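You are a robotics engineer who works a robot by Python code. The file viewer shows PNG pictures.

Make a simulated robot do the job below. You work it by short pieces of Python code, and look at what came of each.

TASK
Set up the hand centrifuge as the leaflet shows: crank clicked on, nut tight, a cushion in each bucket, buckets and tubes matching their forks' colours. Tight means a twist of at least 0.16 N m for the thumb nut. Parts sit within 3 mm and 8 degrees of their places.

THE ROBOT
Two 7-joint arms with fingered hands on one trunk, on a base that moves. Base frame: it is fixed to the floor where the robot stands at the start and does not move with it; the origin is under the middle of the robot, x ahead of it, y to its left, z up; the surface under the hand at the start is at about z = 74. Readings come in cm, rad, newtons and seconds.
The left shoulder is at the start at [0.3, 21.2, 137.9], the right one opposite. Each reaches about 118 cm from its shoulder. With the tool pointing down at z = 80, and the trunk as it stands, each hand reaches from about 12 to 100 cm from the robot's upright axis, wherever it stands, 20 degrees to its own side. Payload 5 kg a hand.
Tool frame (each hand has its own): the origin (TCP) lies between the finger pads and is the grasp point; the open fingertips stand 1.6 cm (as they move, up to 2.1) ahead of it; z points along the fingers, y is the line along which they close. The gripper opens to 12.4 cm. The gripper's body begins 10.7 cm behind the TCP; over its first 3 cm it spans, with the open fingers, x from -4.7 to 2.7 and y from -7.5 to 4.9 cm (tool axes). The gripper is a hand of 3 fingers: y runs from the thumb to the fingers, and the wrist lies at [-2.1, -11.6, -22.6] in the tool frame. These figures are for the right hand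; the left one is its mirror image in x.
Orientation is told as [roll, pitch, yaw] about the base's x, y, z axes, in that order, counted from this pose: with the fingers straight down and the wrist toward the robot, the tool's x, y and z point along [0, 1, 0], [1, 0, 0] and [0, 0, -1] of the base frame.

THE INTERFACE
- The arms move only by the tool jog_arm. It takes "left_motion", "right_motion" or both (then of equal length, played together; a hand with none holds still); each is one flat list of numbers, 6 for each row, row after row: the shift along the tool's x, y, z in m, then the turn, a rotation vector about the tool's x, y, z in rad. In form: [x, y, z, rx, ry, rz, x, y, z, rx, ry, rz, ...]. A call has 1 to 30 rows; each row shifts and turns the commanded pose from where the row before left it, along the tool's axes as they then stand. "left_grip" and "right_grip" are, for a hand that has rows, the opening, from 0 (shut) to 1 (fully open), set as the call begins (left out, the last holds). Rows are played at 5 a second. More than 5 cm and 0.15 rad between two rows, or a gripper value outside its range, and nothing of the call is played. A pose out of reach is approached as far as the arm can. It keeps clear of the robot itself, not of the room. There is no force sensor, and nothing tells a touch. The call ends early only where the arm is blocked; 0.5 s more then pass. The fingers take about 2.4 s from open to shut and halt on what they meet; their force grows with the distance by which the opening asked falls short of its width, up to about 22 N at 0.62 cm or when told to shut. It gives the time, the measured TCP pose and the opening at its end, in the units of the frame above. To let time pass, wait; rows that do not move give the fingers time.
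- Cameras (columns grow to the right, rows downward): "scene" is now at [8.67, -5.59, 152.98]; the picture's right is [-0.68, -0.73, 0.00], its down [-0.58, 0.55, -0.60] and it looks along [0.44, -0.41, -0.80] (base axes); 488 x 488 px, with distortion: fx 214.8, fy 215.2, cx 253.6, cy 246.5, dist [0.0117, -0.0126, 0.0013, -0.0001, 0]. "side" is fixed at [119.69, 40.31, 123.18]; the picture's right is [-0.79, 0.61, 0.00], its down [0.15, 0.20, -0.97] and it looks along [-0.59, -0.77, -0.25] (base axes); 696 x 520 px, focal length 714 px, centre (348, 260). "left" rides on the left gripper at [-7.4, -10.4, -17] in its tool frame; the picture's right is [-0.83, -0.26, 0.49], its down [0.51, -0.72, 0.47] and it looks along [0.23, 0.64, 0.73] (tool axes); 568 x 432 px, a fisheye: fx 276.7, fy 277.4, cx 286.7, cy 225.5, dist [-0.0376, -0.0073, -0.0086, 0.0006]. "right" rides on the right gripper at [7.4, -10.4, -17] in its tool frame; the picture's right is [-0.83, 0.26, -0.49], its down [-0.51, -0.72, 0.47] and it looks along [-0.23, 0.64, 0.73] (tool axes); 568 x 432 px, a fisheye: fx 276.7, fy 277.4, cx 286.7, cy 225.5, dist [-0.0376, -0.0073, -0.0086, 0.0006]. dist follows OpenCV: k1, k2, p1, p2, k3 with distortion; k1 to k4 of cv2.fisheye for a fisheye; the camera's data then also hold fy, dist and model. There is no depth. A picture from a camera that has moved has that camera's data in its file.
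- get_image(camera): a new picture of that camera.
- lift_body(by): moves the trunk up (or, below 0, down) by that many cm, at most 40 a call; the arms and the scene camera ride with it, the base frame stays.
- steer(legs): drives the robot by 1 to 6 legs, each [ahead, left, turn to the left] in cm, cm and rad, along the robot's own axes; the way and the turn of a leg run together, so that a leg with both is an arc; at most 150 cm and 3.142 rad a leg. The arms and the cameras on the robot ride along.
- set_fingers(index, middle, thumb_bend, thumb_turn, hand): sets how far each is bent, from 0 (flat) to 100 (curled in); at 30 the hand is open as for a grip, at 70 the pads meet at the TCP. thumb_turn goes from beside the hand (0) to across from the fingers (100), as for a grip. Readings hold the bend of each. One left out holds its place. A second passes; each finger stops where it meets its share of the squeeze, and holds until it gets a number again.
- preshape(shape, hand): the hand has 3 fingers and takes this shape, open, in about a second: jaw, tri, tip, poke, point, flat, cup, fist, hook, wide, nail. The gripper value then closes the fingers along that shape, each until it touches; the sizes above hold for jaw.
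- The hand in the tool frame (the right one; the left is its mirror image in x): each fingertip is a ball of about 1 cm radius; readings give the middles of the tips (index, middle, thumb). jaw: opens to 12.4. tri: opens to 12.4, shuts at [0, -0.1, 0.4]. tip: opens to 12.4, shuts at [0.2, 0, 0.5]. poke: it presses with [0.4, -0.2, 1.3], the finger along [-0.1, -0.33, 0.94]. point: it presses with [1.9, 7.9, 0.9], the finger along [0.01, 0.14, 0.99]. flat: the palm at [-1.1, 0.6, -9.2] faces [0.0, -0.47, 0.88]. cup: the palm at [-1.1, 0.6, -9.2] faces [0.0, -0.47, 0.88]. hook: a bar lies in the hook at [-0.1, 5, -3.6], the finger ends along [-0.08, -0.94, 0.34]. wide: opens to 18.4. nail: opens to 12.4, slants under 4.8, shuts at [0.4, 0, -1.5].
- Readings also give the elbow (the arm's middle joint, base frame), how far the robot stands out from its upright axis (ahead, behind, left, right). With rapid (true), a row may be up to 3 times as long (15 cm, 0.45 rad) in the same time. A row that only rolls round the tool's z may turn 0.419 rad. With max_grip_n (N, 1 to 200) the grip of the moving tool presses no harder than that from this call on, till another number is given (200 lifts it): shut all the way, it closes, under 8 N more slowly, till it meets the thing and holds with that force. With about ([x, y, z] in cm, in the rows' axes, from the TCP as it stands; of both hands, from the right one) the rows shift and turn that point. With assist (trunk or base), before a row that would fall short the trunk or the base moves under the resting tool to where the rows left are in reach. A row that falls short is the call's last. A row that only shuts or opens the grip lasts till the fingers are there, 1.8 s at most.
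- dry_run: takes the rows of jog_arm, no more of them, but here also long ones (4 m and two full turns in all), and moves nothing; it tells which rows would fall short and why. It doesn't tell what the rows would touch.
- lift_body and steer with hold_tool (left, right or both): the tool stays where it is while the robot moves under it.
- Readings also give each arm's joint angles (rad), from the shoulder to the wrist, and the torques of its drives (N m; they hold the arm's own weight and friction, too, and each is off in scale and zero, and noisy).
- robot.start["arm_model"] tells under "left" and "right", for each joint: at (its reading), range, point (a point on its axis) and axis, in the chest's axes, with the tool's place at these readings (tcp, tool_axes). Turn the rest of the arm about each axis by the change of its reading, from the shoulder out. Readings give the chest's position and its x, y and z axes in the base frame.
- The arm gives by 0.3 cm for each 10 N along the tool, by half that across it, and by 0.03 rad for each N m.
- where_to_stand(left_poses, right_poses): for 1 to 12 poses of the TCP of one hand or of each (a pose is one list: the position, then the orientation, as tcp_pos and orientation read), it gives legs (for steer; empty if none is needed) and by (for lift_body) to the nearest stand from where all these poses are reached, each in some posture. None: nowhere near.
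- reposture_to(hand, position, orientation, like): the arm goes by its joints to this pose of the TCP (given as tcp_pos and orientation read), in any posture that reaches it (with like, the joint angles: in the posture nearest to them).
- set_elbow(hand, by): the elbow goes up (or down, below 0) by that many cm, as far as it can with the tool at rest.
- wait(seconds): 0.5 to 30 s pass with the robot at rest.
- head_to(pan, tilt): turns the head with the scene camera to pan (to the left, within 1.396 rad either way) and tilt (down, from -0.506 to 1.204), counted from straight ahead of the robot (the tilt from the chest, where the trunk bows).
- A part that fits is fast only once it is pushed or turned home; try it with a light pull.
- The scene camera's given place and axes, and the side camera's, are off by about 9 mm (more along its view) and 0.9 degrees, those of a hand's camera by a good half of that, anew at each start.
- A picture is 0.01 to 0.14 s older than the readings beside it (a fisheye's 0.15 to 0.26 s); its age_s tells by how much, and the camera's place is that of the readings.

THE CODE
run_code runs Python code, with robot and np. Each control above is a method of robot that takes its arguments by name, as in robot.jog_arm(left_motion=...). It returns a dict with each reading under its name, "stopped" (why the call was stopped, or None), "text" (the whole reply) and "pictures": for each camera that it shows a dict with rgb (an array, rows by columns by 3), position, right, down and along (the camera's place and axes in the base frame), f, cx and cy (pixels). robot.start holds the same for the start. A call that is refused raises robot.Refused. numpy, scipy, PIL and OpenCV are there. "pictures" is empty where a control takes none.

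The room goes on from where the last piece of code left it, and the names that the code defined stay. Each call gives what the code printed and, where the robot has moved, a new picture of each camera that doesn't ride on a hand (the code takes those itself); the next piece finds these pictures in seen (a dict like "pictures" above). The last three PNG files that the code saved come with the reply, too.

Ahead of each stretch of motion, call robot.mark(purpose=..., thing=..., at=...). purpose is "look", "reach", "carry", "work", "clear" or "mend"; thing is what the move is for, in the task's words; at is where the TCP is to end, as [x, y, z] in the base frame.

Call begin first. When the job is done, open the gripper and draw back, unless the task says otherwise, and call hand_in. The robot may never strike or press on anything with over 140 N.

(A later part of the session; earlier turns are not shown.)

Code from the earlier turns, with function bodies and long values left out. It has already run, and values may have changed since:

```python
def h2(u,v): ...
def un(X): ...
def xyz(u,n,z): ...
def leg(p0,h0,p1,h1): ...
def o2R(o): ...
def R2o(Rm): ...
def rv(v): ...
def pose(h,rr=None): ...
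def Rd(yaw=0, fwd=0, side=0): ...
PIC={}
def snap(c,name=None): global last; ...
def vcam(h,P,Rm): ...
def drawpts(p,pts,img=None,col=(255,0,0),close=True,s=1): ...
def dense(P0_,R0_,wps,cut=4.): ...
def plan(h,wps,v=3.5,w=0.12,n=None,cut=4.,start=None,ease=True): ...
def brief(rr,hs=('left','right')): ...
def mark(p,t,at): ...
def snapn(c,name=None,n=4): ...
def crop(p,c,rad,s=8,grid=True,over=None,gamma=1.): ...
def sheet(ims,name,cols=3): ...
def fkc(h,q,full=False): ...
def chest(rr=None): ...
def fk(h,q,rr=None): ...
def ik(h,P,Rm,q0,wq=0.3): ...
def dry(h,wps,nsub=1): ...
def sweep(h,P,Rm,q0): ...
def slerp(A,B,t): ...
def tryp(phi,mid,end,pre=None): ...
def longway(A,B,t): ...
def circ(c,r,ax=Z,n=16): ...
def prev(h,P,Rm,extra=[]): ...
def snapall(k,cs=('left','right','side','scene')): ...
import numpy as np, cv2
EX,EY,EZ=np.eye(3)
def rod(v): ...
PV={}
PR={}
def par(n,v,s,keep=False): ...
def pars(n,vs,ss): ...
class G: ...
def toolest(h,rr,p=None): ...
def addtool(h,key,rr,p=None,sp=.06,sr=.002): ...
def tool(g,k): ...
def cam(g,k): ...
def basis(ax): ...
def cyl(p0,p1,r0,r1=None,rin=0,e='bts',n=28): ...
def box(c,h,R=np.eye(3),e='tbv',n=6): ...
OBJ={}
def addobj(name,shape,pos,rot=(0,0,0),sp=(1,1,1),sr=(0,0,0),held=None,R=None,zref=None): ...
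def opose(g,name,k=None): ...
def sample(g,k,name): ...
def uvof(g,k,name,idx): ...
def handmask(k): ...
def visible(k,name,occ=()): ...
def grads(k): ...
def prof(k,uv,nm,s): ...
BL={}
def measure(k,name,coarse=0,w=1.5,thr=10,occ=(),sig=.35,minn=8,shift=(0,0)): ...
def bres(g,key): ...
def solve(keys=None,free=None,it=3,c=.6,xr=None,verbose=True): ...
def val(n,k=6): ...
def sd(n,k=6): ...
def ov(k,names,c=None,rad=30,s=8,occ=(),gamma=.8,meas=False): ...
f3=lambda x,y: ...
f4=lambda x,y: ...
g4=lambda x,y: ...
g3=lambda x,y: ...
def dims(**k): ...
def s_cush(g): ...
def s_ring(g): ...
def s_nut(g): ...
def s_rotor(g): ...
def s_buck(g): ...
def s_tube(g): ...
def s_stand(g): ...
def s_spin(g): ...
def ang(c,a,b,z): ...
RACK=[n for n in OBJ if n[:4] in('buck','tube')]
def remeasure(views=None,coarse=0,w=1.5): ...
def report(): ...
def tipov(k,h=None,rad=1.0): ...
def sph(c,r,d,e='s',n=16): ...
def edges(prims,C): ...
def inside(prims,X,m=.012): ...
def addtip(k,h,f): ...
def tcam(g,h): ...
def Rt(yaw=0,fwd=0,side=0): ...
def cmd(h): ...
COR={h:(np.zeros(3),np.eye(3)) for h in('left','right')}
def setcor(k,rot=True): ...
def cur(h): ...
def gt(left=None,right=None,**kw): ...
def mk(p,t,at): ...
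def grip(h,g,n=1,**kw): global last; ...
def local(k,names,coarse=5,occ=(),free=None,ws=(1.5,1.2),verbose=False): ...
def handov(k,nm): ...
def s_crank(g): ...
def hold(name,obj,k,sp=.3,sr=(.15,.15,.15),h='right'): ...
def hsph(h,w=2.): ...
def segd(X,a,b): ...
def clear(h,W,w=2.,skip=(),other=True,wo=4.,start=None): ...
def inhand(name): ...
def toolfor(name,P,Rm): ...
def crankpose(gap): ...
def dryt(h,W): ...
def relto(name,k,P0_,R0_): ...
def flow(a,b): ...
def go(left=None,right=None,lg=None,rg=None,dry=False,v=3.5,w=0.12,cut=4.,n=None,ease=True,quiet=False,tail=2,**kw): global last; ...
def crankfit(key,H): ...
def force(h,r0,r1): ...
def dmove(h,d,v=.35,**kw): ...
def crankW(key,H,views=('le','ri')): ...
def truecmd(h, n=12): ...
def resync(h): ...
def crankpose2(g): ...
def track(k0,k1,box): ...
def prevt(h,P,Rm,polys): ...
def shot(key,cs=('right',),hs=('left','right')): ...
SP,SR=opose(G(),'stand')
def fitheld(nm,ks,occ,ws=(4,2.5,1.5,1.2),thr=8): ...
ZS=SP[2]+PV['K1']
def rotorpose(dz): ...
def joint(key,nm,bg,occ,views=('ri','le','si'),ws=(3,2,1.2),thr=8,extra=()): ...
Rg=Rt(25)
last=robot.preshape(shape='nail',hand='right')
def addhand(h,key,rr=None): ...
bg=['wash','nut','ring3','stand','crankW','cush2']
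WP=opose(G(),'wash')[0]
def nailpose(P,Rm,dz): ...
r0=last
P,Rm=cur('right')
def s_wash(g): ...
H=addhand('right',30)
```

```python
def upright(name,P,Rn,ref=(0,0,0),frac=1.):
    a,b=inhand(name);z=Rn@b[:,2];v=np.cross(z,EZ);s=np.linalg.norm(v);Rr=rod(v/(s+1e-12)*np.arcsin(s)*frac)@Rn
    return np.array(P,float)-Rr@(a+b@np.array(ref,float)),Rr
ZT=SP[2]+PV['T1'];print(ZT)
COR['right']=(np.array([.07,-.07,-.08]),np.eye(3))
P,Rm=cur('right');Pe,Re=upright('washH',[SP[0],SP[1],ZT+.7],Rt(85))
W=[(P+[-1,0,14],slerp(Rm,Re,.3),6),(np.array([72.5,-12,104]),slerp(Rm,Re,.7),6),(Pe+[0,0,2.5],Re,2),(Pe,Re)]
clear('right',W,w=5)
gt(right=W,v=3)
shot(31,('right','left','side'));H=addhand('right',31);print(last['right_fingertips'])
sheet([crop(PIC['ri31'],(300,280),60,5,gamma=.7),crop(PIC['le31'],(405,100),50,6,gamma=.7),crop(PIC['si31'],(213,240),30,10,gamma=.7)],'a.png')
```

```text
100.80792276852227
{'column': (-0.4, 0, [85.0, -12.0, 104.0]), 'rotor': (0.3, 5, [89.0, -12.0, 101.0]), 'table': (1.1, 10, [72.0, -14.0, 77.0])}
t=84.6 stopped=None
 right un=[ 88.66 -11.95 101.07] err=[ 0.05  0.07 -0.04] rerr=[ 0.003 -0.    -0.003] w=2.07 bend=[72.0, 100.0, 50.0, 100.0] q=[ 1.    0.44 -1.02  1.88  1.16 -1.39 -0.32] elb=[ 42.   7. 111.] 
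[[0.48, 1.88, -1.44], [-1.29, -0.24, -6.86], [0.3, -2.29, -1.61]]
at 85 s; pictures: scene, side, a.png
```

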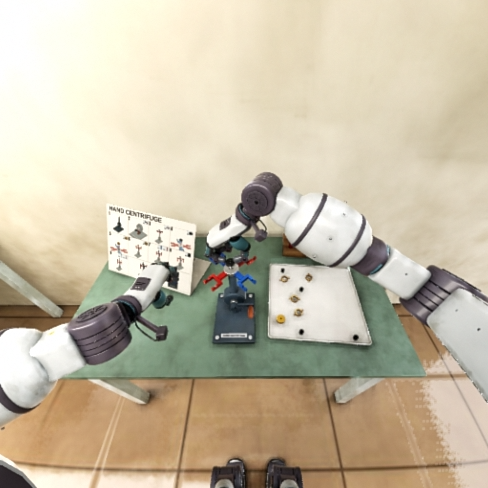

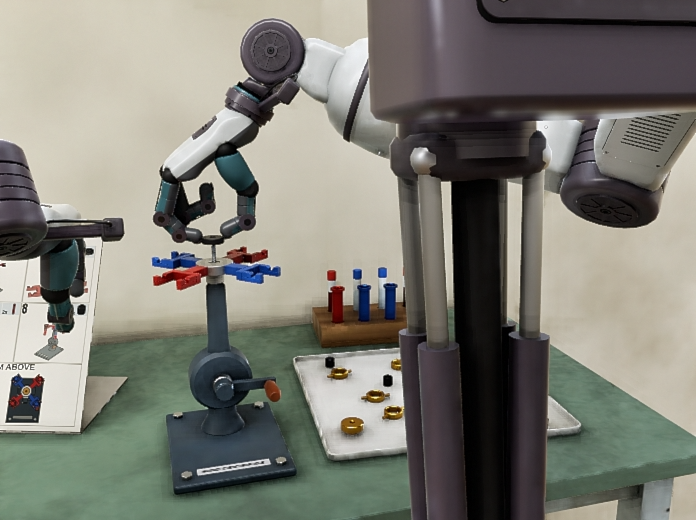

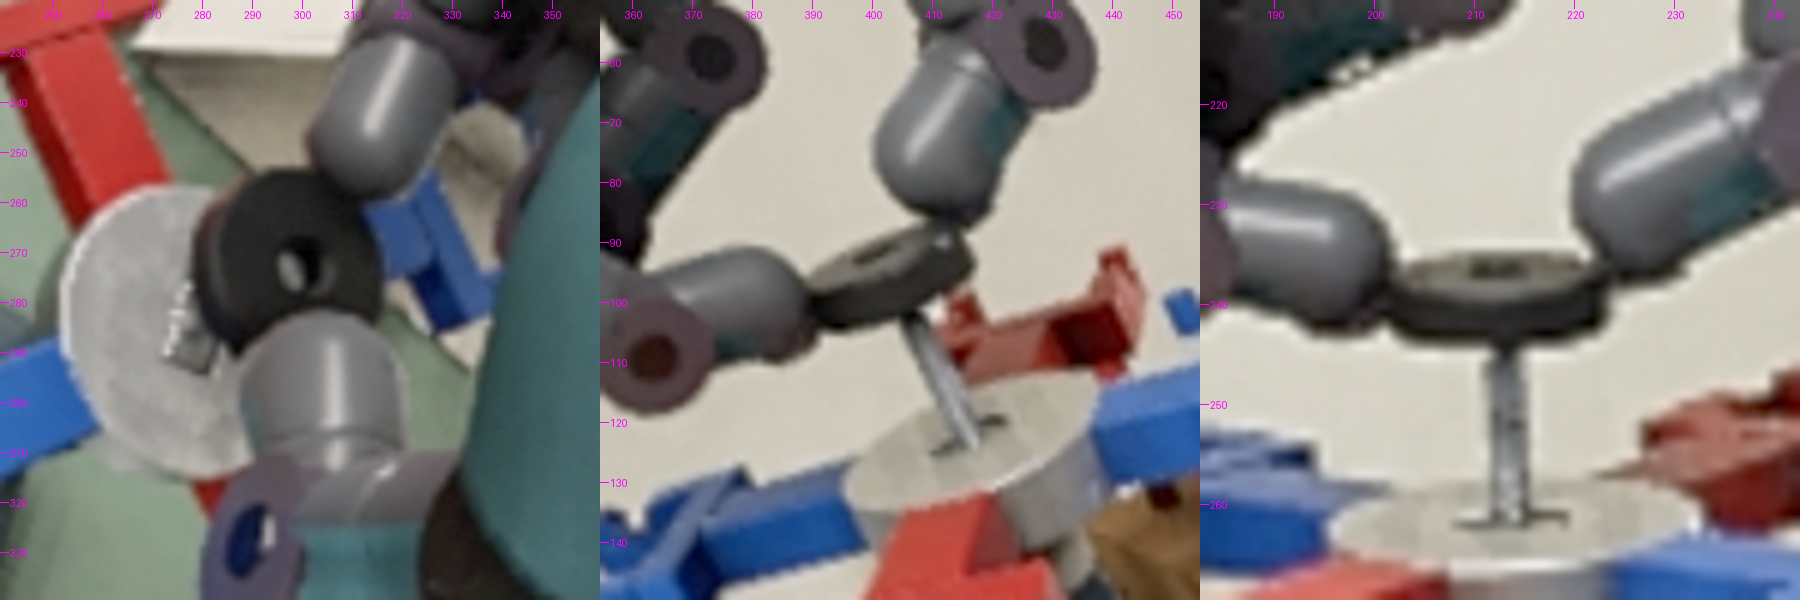

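```python
LBG=['stand','cush0','cush1','ring0','ring1','ring2','nut','crankW']+RACK
local('le25',LBG,occ=['rotorW','crankW']);local('ri25',['stand','nut','wash','ring2','ring3','cush1','cush2','crankW'],occ=['rotorW',addhand('right',25,PIC['ri25']['r'])])
fitheld('rotorW',['le25','si25','ri25'],['Hri25'],ws=(1.5,1.2));print(opose(G(),'rotorW')[0]-[*SP[:2],ZS])
PV['washH.0']+=.2
for i in range(3): PR['washH.%d'%i]=(PV['washH.%d'%i],.3)
joint('31','washH',{'le':LBG+['rotorW'],'ri':['rotorW']},[H],thr=5,ws=(3,2,1.5,1.2))
print(relto('washH','ri31',np.array([SP[0],SP[1],ZT]),np.eye(3))[0],opose(G(),'washH','ri31')[1][:,2])
sheet([ov('ri31',['washH','rotorW'],(290,275),40,8,occ=[H,'washH']),ov('le31',['washH','stand'],(405,105),32,10,occ=[H,'washH','rotorW']),ov('si31',['washH','stand'],(213,245),26,12,occ=[H,'washH','rotorW'])],'a.png')
```

```text
rotorW [ 88.641 -11.474  97.56   -0.003   0.001  -0.002] [0.004 0.004 0.003 0.    0.001 0.001] [('le25', 381, np.float64(0.29)), ('si25', 388, np.float64(0.24)), ('ri25', 292, np.float64(0.35))]
[-0.013 -0.048  0.015]
washH [ 0.798 -0.155 -0.384 -0.126  0.045  0.   ] T [ 0.181 -0.069  0.042 -0.     0.     0.002] [('ri', 43, 0.29), ('le', 59, 0.56), ('si', 61, 0.37)]
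[0.087 0.14  0.639] [-0.027 -0.002  1.   ]
at 85 s; pictures: a.png
```

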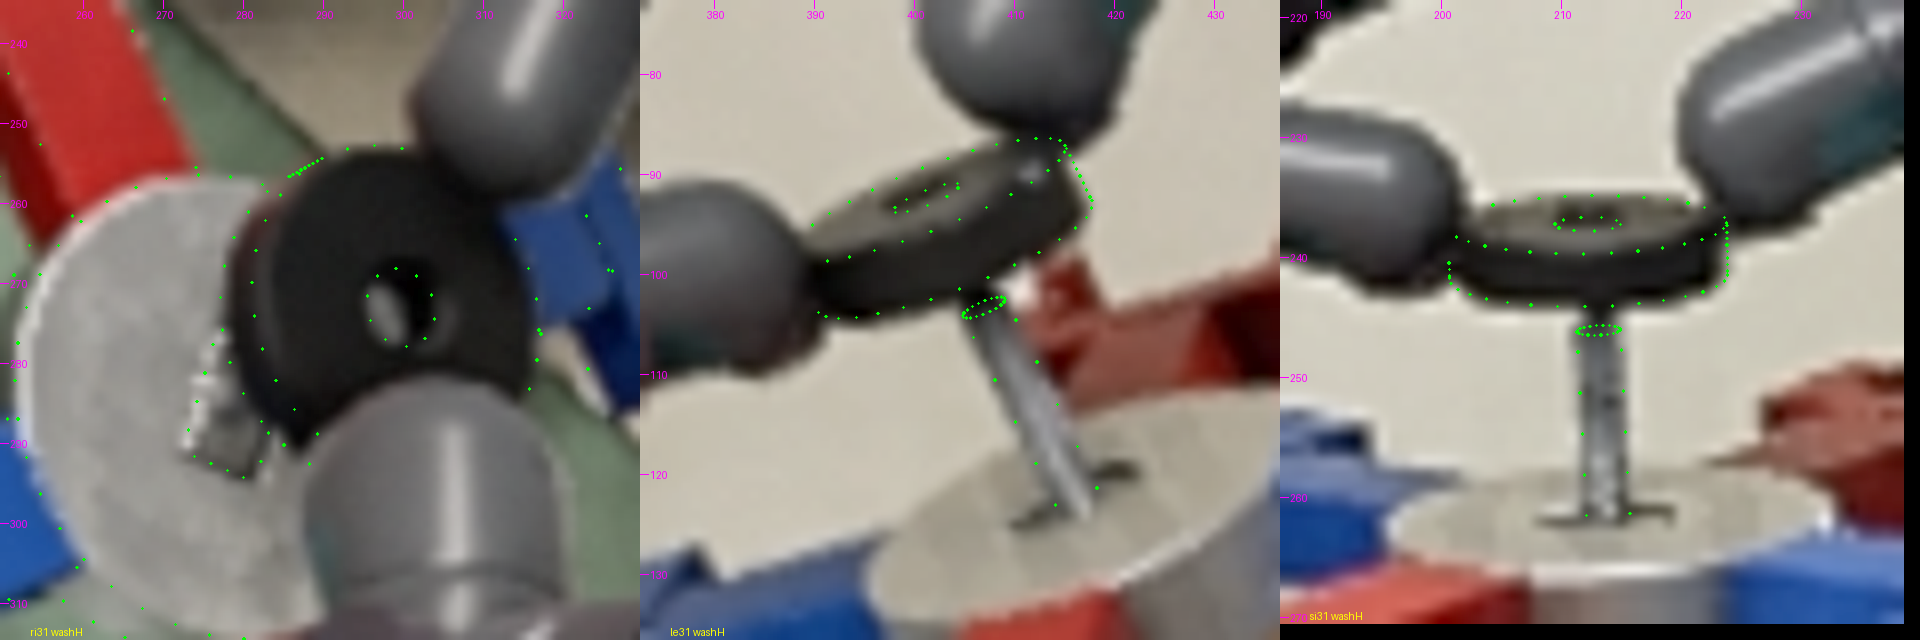

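```python
setcor('ri31');r0=last;AX=np.array([SP[0]-.005,SP[1]-.03])
Rn=cur('right')[1]
def wpose(dz): return upright('washH',[AX[0],AX[1]-.02,ZT+dz],Rn,frac=.5)
gt(right=[wpose(.45),wpose(-.8)],v=.3,cut=0,ease=False,tail=1);force('right',r0,last)
shot(32,('right','left','side'));print(last['right_fingertips'])
sheet([crop(PIC['ri32'],(300,280),60,5,gamma=.7),crop(PIC['le32'],(405,110),50,6,gamma=.7),crop(PIC['si32'],(213,245),30,10,gamma=.7)],'a.png')
```

```text
cor right [ 0.178 -0.094 -0.029] [ 0.002  0.001 -0.   ]
t=86.1 stopped=None
 right un=[ 88.65 -12.19  99.65] err=[ 0.14  0.01 -0.02] rerr=[ 0.004 -0.004 -0.001] w=2.07 bend=[72.0, 100.0, 50.0, 100.0] q=[ 1.    0.44 -1.03  1.86  1.14 -1.38 -0.33] elb=[ 42.   7. 111.] 
F by hand [-0.4 -0.4 -0.4] dtau [ 0.14  0.71 -0.33 -0.3  -0.11 -0.03  0.  ]
[[0.48, 1.88, -1.44], [-1.29, -0.24, -6.86], [0.3, -2.29, -1.61]]
at 86 s; pictures: scene, side, a.png
```

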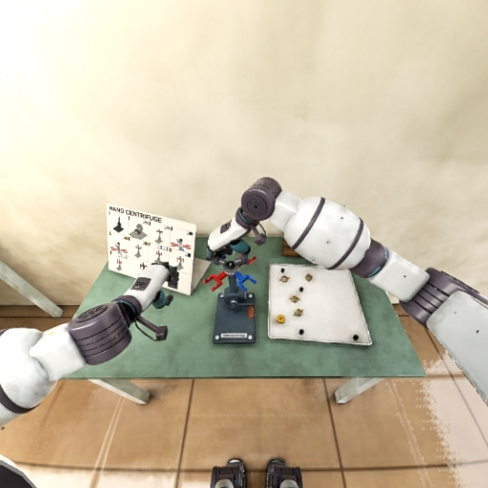

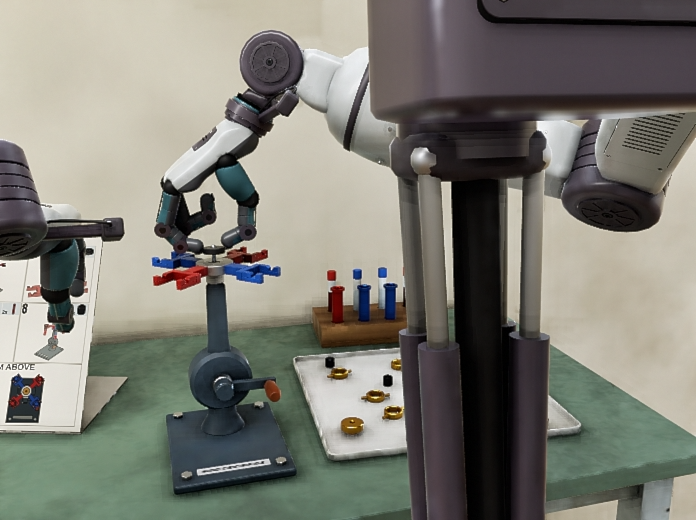

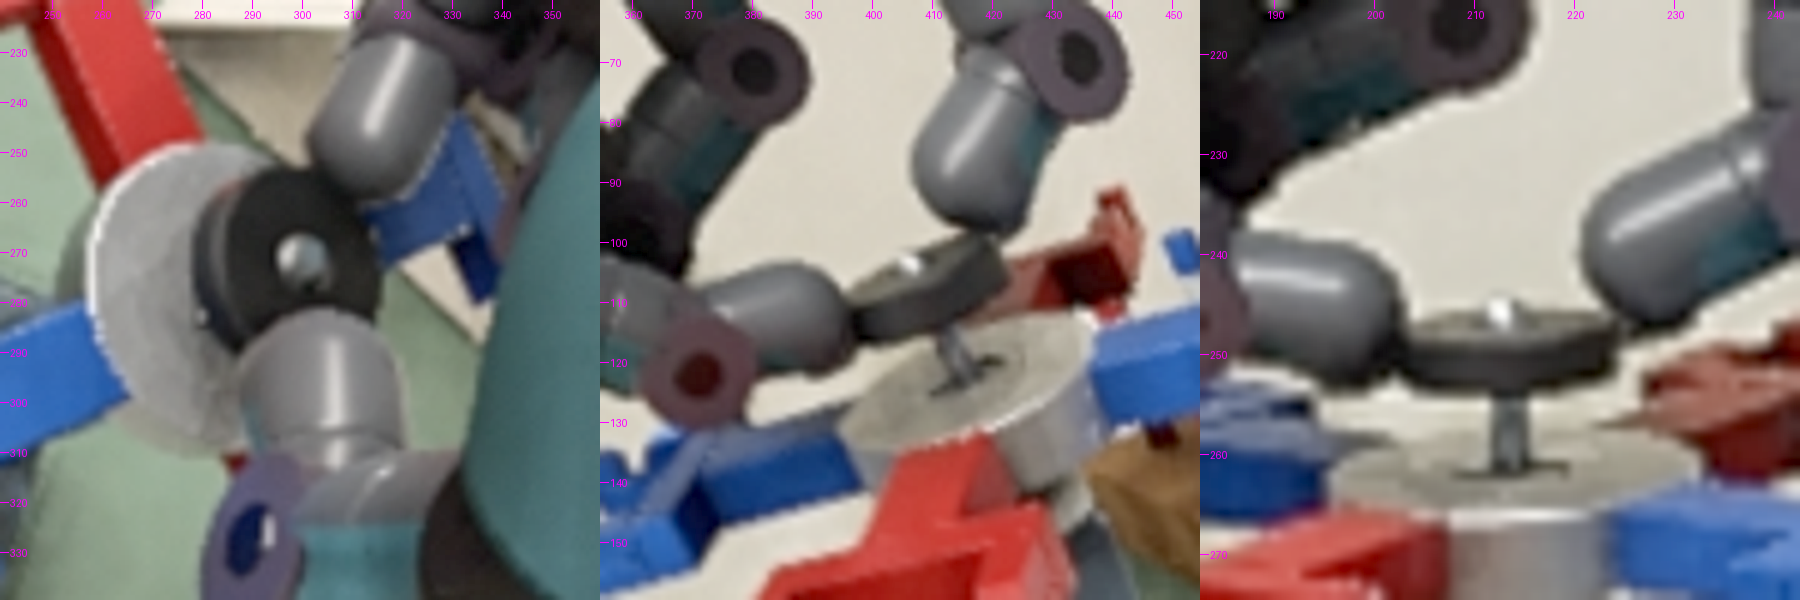

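```python
gt(right=[wpose(-2.0)],v=.4,ease=False,tail=0);force('right',r0,last)
P,Rm=cur('right');mk('clear','washer',P+[0,0,6])
gt(right=[(P+[0,0,.15],Rm)],rg=.33,n=3,tail=0,max_grip_n=200);print(last['right_fingertips'])
NP=opose(G(),'nut')[0];Rg=Rt(25)
W=[(P+[0,0,5],Rm,2.5),(np.array([71,-9,104.]),Rt(50),6),(NP+[-1,0,13],Rg)]
COR['right']=(np.array([.07,-.07,-.08]),np.eye(3))
clear('right',W[1:],w=6,start=W[0][:2])
mk('reach','thumb nut',NP+[0,0,1.5])
gt(right=W,tail=0)
last=robot.preshape(shape='jaw',hand='right')
gt(right=[(NP+[0,0,5]-Rg@[-.38,.1,0],Rg)],rg=.37,v=1.8)
shot(33,('right','left','side'));print(last['right_fingertips'])
sheet([crop(PIC['ri33'],(270,280),100,3,gamma=.7),crop(PIC['le33'],(415,120),50,6,gamma=.7),crop(PIC['si33'],(213,255),30,10,gamma=.7)],'a.png')
```

```text
t=87.4 stopped=None
 right un=[ 88.59 -12.28  98.46] err=[ 0.07 -0.07 -0.01] rerr=[ 0.004 -0.004 -0.001] w=2.08 bend=[72.0, 100.0, 50.0, 100.0] q=[ 0.98  0.44 -1.04  1.86  1.13 -1.36 -0.34] elb=[ 42.   8. 110.] 
F by hand [-0.9  0.3 -2.1] dtau [-1.14  1.49 -1.36 -0.42 -0.06 -0.26  0.02]
t=89.2 stopped=None
 right un=[ 88.47 -12.34  98.52] err=[-0.04 -0.14 -0.1 ] rerr=[ 0.004 -0.004 -0.001] w=4.21 bend=[67.0, 93.0, 48.0, 100.0] q=[ 0.98  0.44 -1.03  1.86  1.13 -1.36 -0.34] elb=[ 42.   8. 110.] 
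[[0.32, 3.13, -1.49], [-1.34, -0.39, -5.67], [0.32, -3.11, -1.57]]
{'column': (-0.5, 0, [85.0, -12.0, 104.0]), 'rotor': (2.6, 5, [89.0, -12.0, 103.0])}
t=92.2 stopped=None
 right un=[70.36 -5.95 87.55] err=[-0.03 -0.13 -0.01] rerr=[ 0.006 -0.004  0.003] w=4.21 bend=[67.0, 93.0, 48.0, 100.0] q=[ 0.45  0.79 -0.83  2.2   0.43 -1.2   0.62] elb=[ 28.  29. 105.] 
t=95.6 stopped=None
 right un=[71.67 -5.64 79.64] err=[-0.02 -0.07  0.08] rerr=[ 0.006 -0.003  0.005] w=4.44 bend=[55.0, 56.0, 56.0, 100.0] q=[ 0.39  0.74 -0.89  2.07  0.32 -1.08  0.61] elb=[ 29.  31. 103.] 
[[0.92, 3.17, 0.5], [-1.54, 3.22, 0.54], [-0.03, -3.24, 0.39]]
at 96 s; pictures: scene, side, a.png
```

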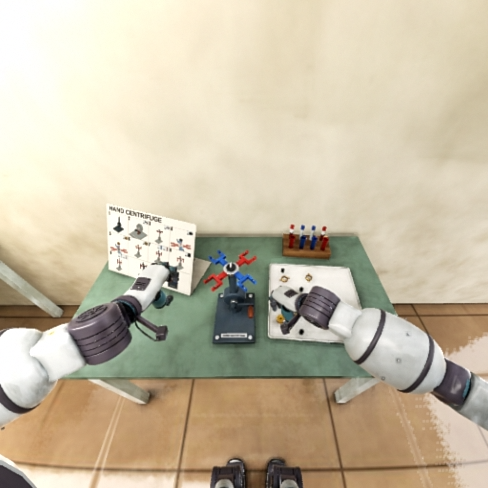

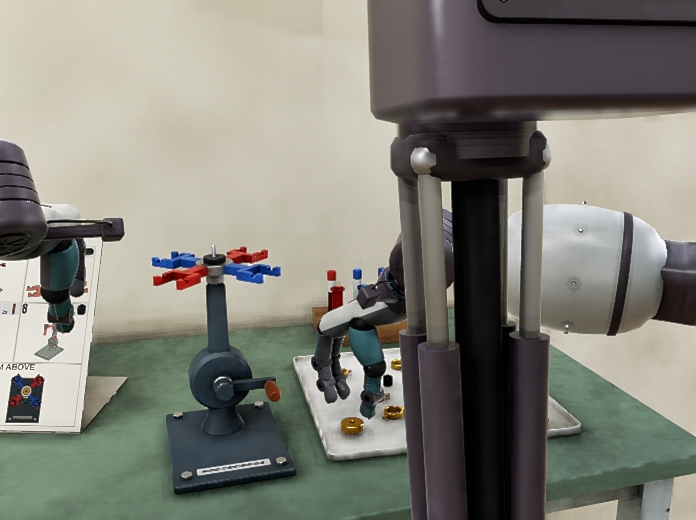

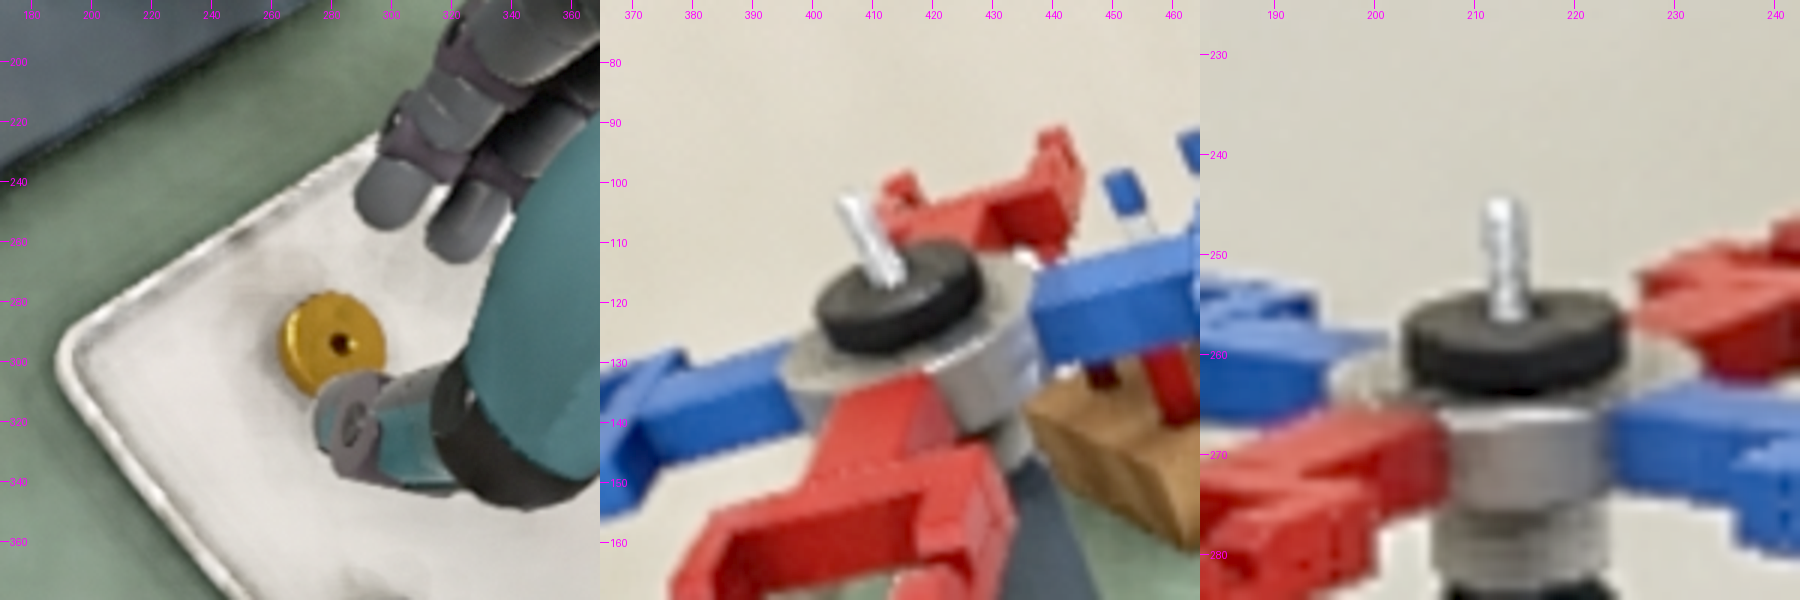

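```python
for kk in [k for k in BL if k[1]=='washH']: BL.pop(kk)
addobj('washW',s_wash,[AX[0],AX[1],ZS+1.15],sp=(.1,.1,.2),sr=(.03,.03,0))
local('le33',LBG[:-8]+['rotorW'],occ=['washW','rotorW']);fitheld('washW',['le33','si33'],['stand'],ws=(1.5,1.2));print('washer bottom over rotor top',PV['washW.2']-PV['rotorW.2']-PV['Rh'])
dims(nz0=(.35,.2),nr=(1.57,.1),nh=(1.35,.2),nri=(.3,.05))
def s_nut(g): return [cyl([0,0,g('nz0')],[0,0,g('nh')],g('nr'),n=32),cyl([0,0,0],[0,0,g('nz0')],.8,e=''),cyl([0,0,.5],[0,0,g('nh')+.001],g('nri'),e='t',n=10)]
OBJ['nut']['shape']=s_nut
H=addhand('right',33)
nk=['si0','ri19','ri3','ri25','ri27','ri28','ri30','le4','le9','ri9','ri33']
for kk in [k for k in BL if k[1]=='nut']: BL.pop(kk)
local('ri33',['ring3','cush2','stand','crankW','nut'],occ=[H,'crankW'])
for w in(2,1.2):
    for k in nk: measure(k,'nut',w=w,occ=['H'+k] if 'H'+k in OBJ else [])
    solve([k for k in BL if k[1]=='nut' or k[0]=='ri33'],lambda n:n.startswith(('nut.','nz0','nr','nh','Tri33.')))
print(val('nut'),[round(PV[n],2) for n in('nz0','nh','nr','nri')])
sheet([ov(k,'nut',None,28,10,occ=['H'+k] if 'H'+k in OBJ else []) for k in('si0','ri19','ri33')],'a.png')
setcor('ri33',rot=False);NP=opose(G(),'nut')[0]
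Pg=NP+[0,0,1.47]-Rg@[-.38,.05,0];r0=last
gt(right=[(Pg+[0,0,1.8],Rg),(Pg,Rg)],v=1,cut=1,tail=1);force('right',r0,last)
shot(34);H=addhand('right',34);local('ri34',['ring3','cush2','stand','crankW','nut'],occ=[H,'crankW']);P,Rm=tool(G(),'ri34');print(Rm.T@(NP-P))
```

```text
washW [ 88.616 -11.431  98.835  -0.03    0.012   0.   ] [0.026 0.061 0.021 0.008 0.011 0.   ] [('le33', 64, np.float64(0.27)), ('si33', 66, np.float64(0.21))]
washer bottom over rotor top 0.1388824174434038
n 1048 med 0.29 rms 0.568
n 1036 med 0.26 rms 0.424
[71.471 -5.886  0.     0.     0.     0.   ] [np.float64(0.56), np.float64(1.34), np.float64(1.61), np.float64(0.35)]
cor right [ 0.005 -0.053 -0.018] [ 0.006 -0.003  0.004]
t=97.1 stopped=None
 right un=[71.87 -5.59 76.06] err=[0.08 0.04 0.1 ] rerr=[ 0.006 -0.003  0.005] w=4.51 bend=[55.0, 56.0, 56.0, 100.0] q=[ 0.36  0.71 -0.9   2.    0.28 -1.02  0.61] elb=[ 31.  31. 102.] 
F by hand [ 1.1 -0.3 -1.7] dtau [-0.83 -0.87 -0.78 -0.11 -0.03  0.01  0.05]
[-0.453  0.053  1.626]
at 97 s; pictures: scene, side, a.png
```

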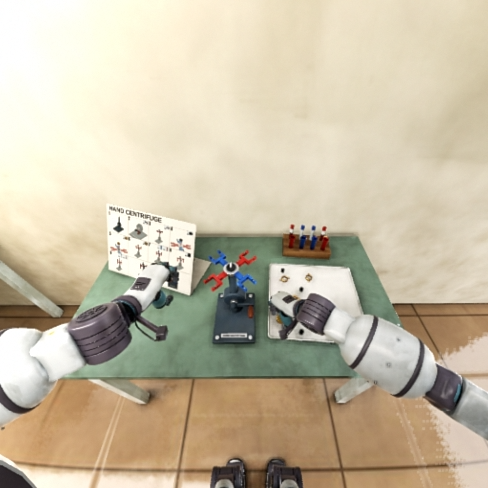

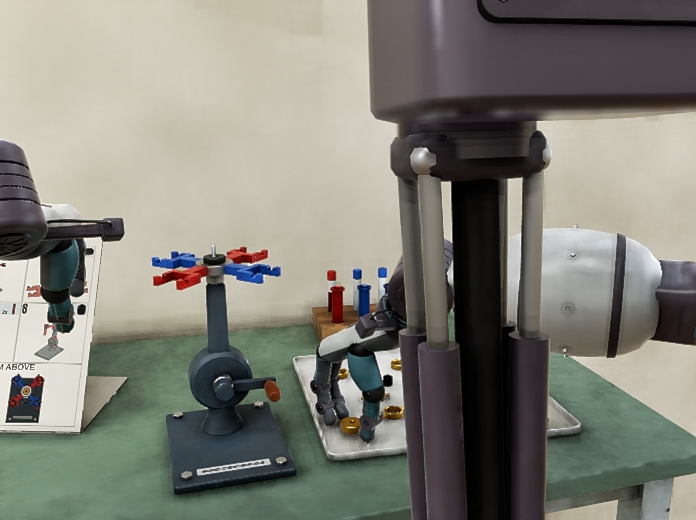

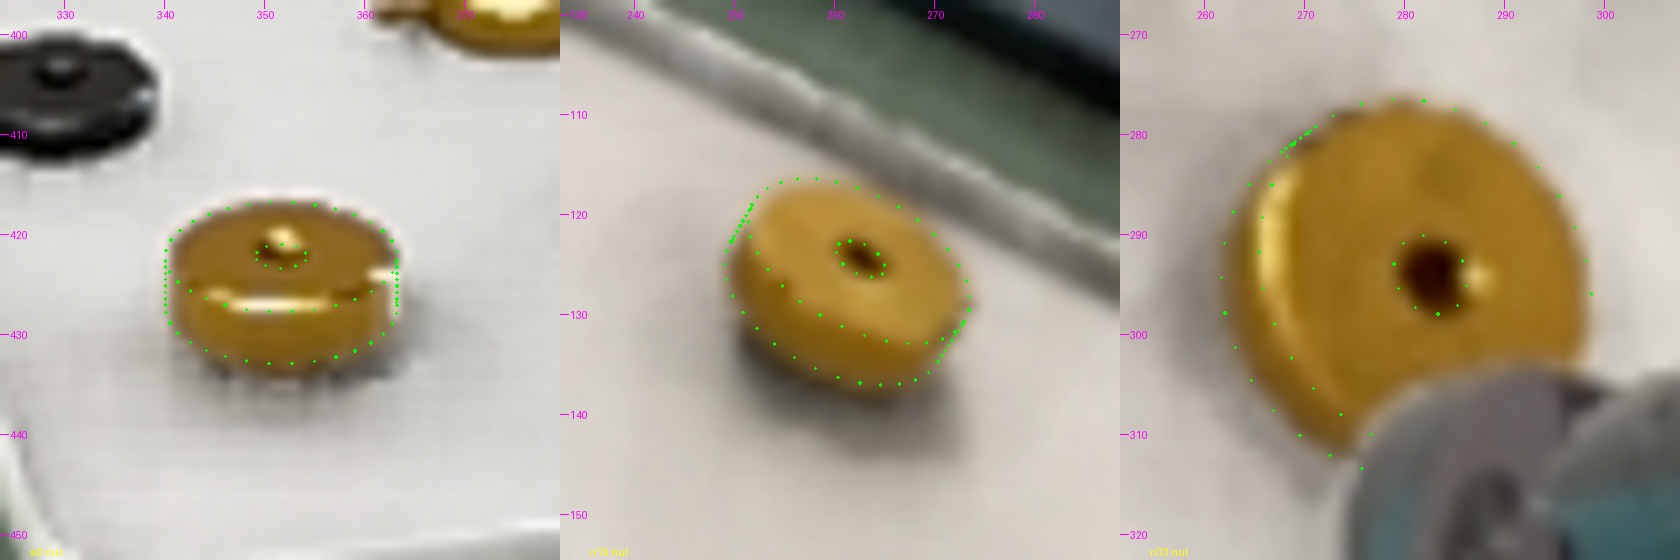

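```python
P,Rm=cur('right');gt(right=[(P+[0,0,-.13],Rm)],n=1,tail=0,quiet=True)
grip('right',0,max_grip_n=10)
mk('carry','thumb nut',[88.7,-11.4,102])
P,Rm=cur('right');gt(right=[(P+[0,0,3],Rm)],v=1.2,tail=1)
shot(35,('right','side'));H=addhand('right',35);hold('nutH','nut','ri34',sr=(.1,.1,0));local('ri35',['ring3','cush2','stand','crankW'],occ=[H,'crankW','nutH'])
fitheld('nutH',['ri35','si35'],[H])
sheet([ov('ri35','nutH',None,40,8,occ=[H]),ov('si35','nutH',None,32,10,occ=[H])],'a.png')
P,Rm=cur('right');C_=np.array([AX[0],AX[1],102.6])
for y0 in(120,150,180):
    W=[(P+[-1,0,14],Rt(45)),(np.array([72.5,-10,105]),Rt(y0-30)),(C_+[0,0,2],Rt(y0)),(C_,Rt(y0))]+[(C_,Rt(y)) for y in range(y0-30,-121,-30)]
    print(y0,list(enumerate(range(y0-30,-121,-30),5)));dryt('right',W)
```

```text
t=98.2 stopped=None
 right un=[71.89 -5.53 76.06] err=[0.1  0.1  0.23] rerr=[ 0.007 -0.003  0.005] w=3.33 bend=[60.0, 60.0, 59.0, 100.0] q=[ 0.37  0.71 -0.9   2.    0.29 -1.02  0.6 ] elb=[ 30.  31. 101.] 
[[0.96, 2.61, 0.53], [-1.6, 2.48, 0.44], [-0.03, -2.85, 0.42]]
t=99.7 stopped=None
 right un=[71.73 -5.79 78.93] err=[-0.06 -0.16  0.1 ] rerr=[ 0.005 -0.004  0.004] w=2.42 bend=[64.0, 63.0, 61.0, 100.0] q=[ 0.38  0.73 -0.88  2.06  0.31 -1.07  0.61] elb=[ 29.  31. 102.] 
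nutH [-0.369 -0.137  1.489  0.03   0.072  0.   ] [0.024 0.042 0.039 0.022 0.015 0.   ] [('ri35', 34, np.float64(0.21)), ('si35', 23, np.float64(0.16))]
120 [(5, 90), (6, 60), (7, 30), (8, 0), (9, -30), (10, -60), (11, -90), (12, -120)]
right hand would fall short: row 11, 12 (row 11: joint 6, 7 at its end (1 is at the shoulder); short by 0.1 cm and 0.122 rad; another posture of the arm reaches the last pose; with assist the robot looks for a place from which the rows are in reach)
right fingertips at the last pose, as now bent (base frame): [[76.6, -41.9, 102.1], [78.3, -40.4, 102.1], [79.9, -44.8, 102.3]]
150 [(5, 120), (6, 90), (7, 60), (8, 30), (9, 0), (10, -30), (11, -60), (12, -90), (13, -120)]
right hand would fall short: row 12, 13 (row 12: joint 6, 7 at its end (1 is at the shoulder); short by 0.1 cm and 0.122 rad; another posture of the arm reaches the last pose; with assist the robot looks for a place from which the rows are in reach)
right fingertips at the last pose, as now bent (base frame): [[76.6, -41.9, 102.1], [78.3, -40.4, 102.1], [79.9, -44.8, 102.3]]
180 [(5, 150), (6, 120), (7, 90), (8, 60), (9, 30), (10, 0), (11, -30), (12, -60), (13, -90), (14, -120)]
right hand would fall short: row 13, 14 (row 13: joint 6, 7 at its end (1 is at the shoulder); short by 0.1 cm and 0.122 rad; another posture of the arm reaches the last pose; with assist the robot looks for a place from which the rows are in reach)
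right fingertips at the last pose, as now bent (base frame): [[76.6, -41.9, 102.1], [78.3, -40.4, 102.1], [79.9, -44.8, 102.3]]
at 100 s; pictures: scene, side, a.png
```

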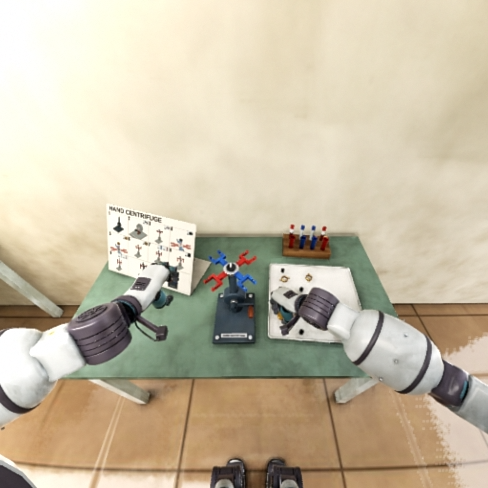

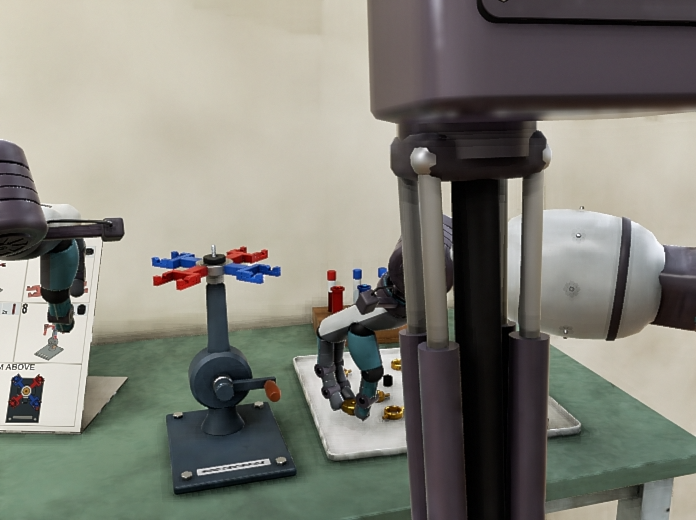

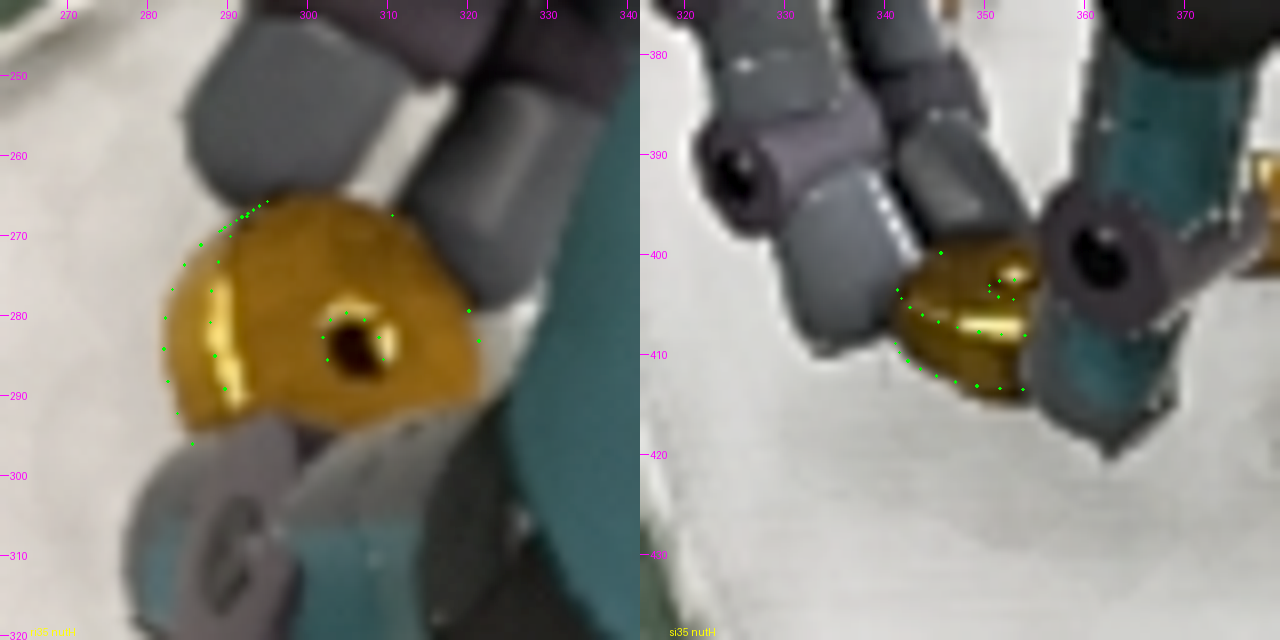

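```python
COR['right']=(np.array([.12,-.08,-.04]),np.eye(3))
P,Rm=cur('right');Pe,Re=upright('nutH',[AX[0],AX[1],ZT+.6],Rt(105),frac=.5)
W=[(P+[-1,0,13],slerp(Rm,Re,.3),6),(np.array([72,-9,106.5]),slerp(Rm,Re,.7),6),(Pe+[0,0,2.8],Re,2),(Pe,Re)]
clear('right',W,w=3)
gt(right=W,v=3.2)
shot(36,('right','left','side'));H=addhand('right',36);print(last['right_fingertips'])
LBG=['stand','cush0','cush1','ring0','ring1','ring2','crankW']+RACK
joint('36','nutH',{'le':LBG+['rotorW'],'ri':['rotorW']},[H],thr=8,ws=(3,2,1.5,1.2))
print(relto('nutH','ri36',np.array([AX[0],AX[1],ZT]),np.eye(3))[0],opose(G(),'nutH','ri36')[1][:,2])
sheet([ov('ri36',['nutH','rotorW'],(290,280),40,8,occ=[H,'nutH']),ov('le36',['nutH','stand'],(400,98),32,10,occ=[H,'nutH','rotorW']),ov('si36',['nutH','stand'],(213,240),26,12,occ=[H,'nutH','rotorW'])],'a.png')
```

```text
{'column': (0.4, 10, [89.0, -11.0, 103.0]), 'crank': (6.3, 2, [72.0, -6.0, 79.0]), 'rotor': (2.4, 0, [89.0, -11.0, 103.0]), 'table': (2.8, 10, [72.0, -6.0, 79.0])}
t=103.5 stopped=None
 right un=[ 88.58 -11.14 102.76] err=[ 0.05 -0.2  -0.17] rerr=[0.007 0.002 0.   ] w=2.50 bend=[65.0, 63.0, 61.0, 100.0] q=[ 1.07  0.47 -1.05  1.82  1.48 -1.35 -0.7 ] elb=[ 40.   6. 114.] 
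[[0.86, 1.92, 0.45], [-1.55, 1.98, 0.46], [0.03, -2.44, 0.36]]
nutH [-0.432 -0.099  1.552  0.055  0.072  0.   ] T [-0.096  0.057  0.123 -0.003  0.    -0.   ] [('ri', 34, 0.41), ('le', 26, 0.42), ('si', 33, 0.49)]
[-0.07  -0.125  0.604] [ 0.046 -0.026  0.999]
at 104 s; pictures: scene, side, a.png
```

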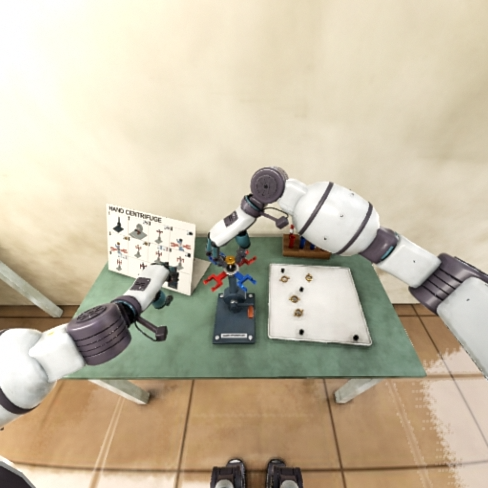

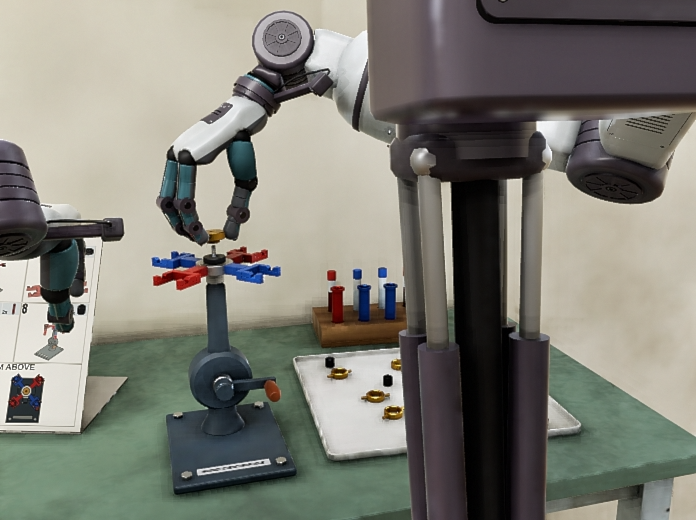

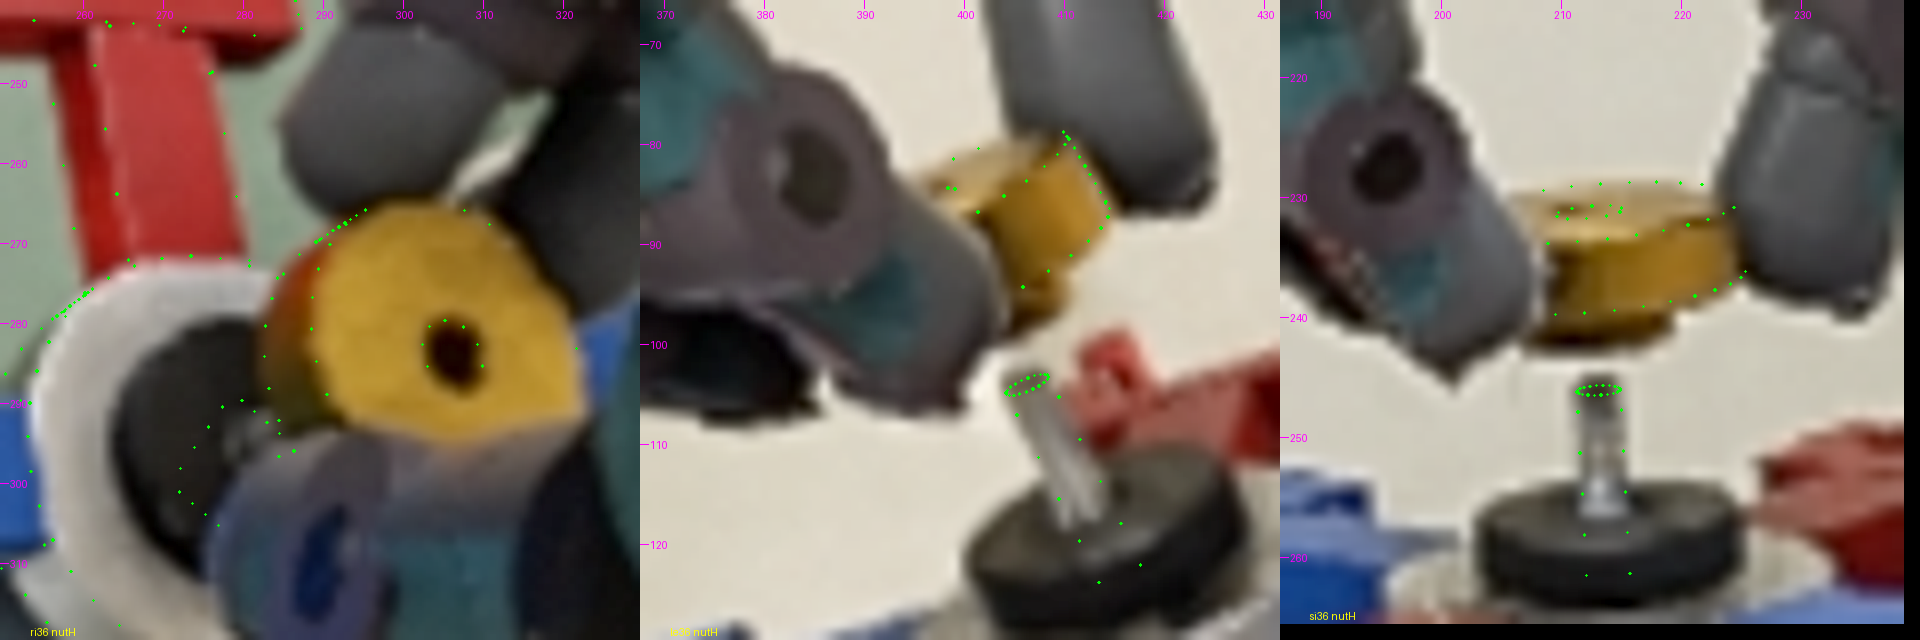

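```python
def shrink(nm,d):
    pr=[dict(s) for s in OBJ[nm]['shape'](G())]
    for s in pr:
        for f in('r','r0','r1'):
            if f in s and s[f]<1.3: s[f]-=d
    addobj(nm+'s',lambda g,pr=pr:pr,[0,0,0],sp=(0,0,0),held=OBJ[nm]['held']);return nm+'s'
dims(nb=(.85,.1))
def s_nut(g): return [cyl([0,0,g('nz0')],[0,0,g('nh')],g('nr'),n=48),cyl([0,0,0],[0,0,g('nz0')],g('nb'),e='bs',n=24),cyl([0,0,.5],[0,0,g('nh')+.001],g('nri'),e='t',n=16)]
OBJ['nut']['shape']=OBJ['nutH']['shape']=s_nut
for kk in [k for k in BL if k[1]=='nut']: BL.pop(kk)
Hs=shrink(H,.2)
joint('36','nutH',{'le':LBG+['rotorW','washW'],'ri':['rotorW','washW']},[Hs,'washW'],thr=8,ws=(1.5,1.2,1.),extra=('nb','nz0'))
print(relto('nutH','ri36',np.array([AX[0],AX[1],ZT]),np.eye(3))[0],opose(G(),'nutH','ri36')[1][:,2],PV['nb'],PV['nz0'])
sheet([ov('ri36',['nutH','washW'],(290,280),40,8,occ=[Hs,'nutH'],meas=True),ov('le36',['nutH','stand'],(400,98),32,10,occ=[Hs,'nutH','rotorW','washW'],meas=True),ov('si36',['nutH','stand'],(213,240),26,12,occ=[Hs,'nutH','rotorW','washW'],meas=True)],'a.png')
```

```text
nutH [-0.452 -0.08   1.568  0.062  0.071  0.   ] T [-0.095  0.057  0.139 -0.002  0.001  0.   ] [('ri', 58, 0.28), ('le', 66, 0.35), ('si', 83, 0.4)]
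[-0.047 -0.137  0.603] [ 0.053 -0.025  0.998] 0.8815072331559917 0.4401524998939601
at 104 s; pictures: a.png
```

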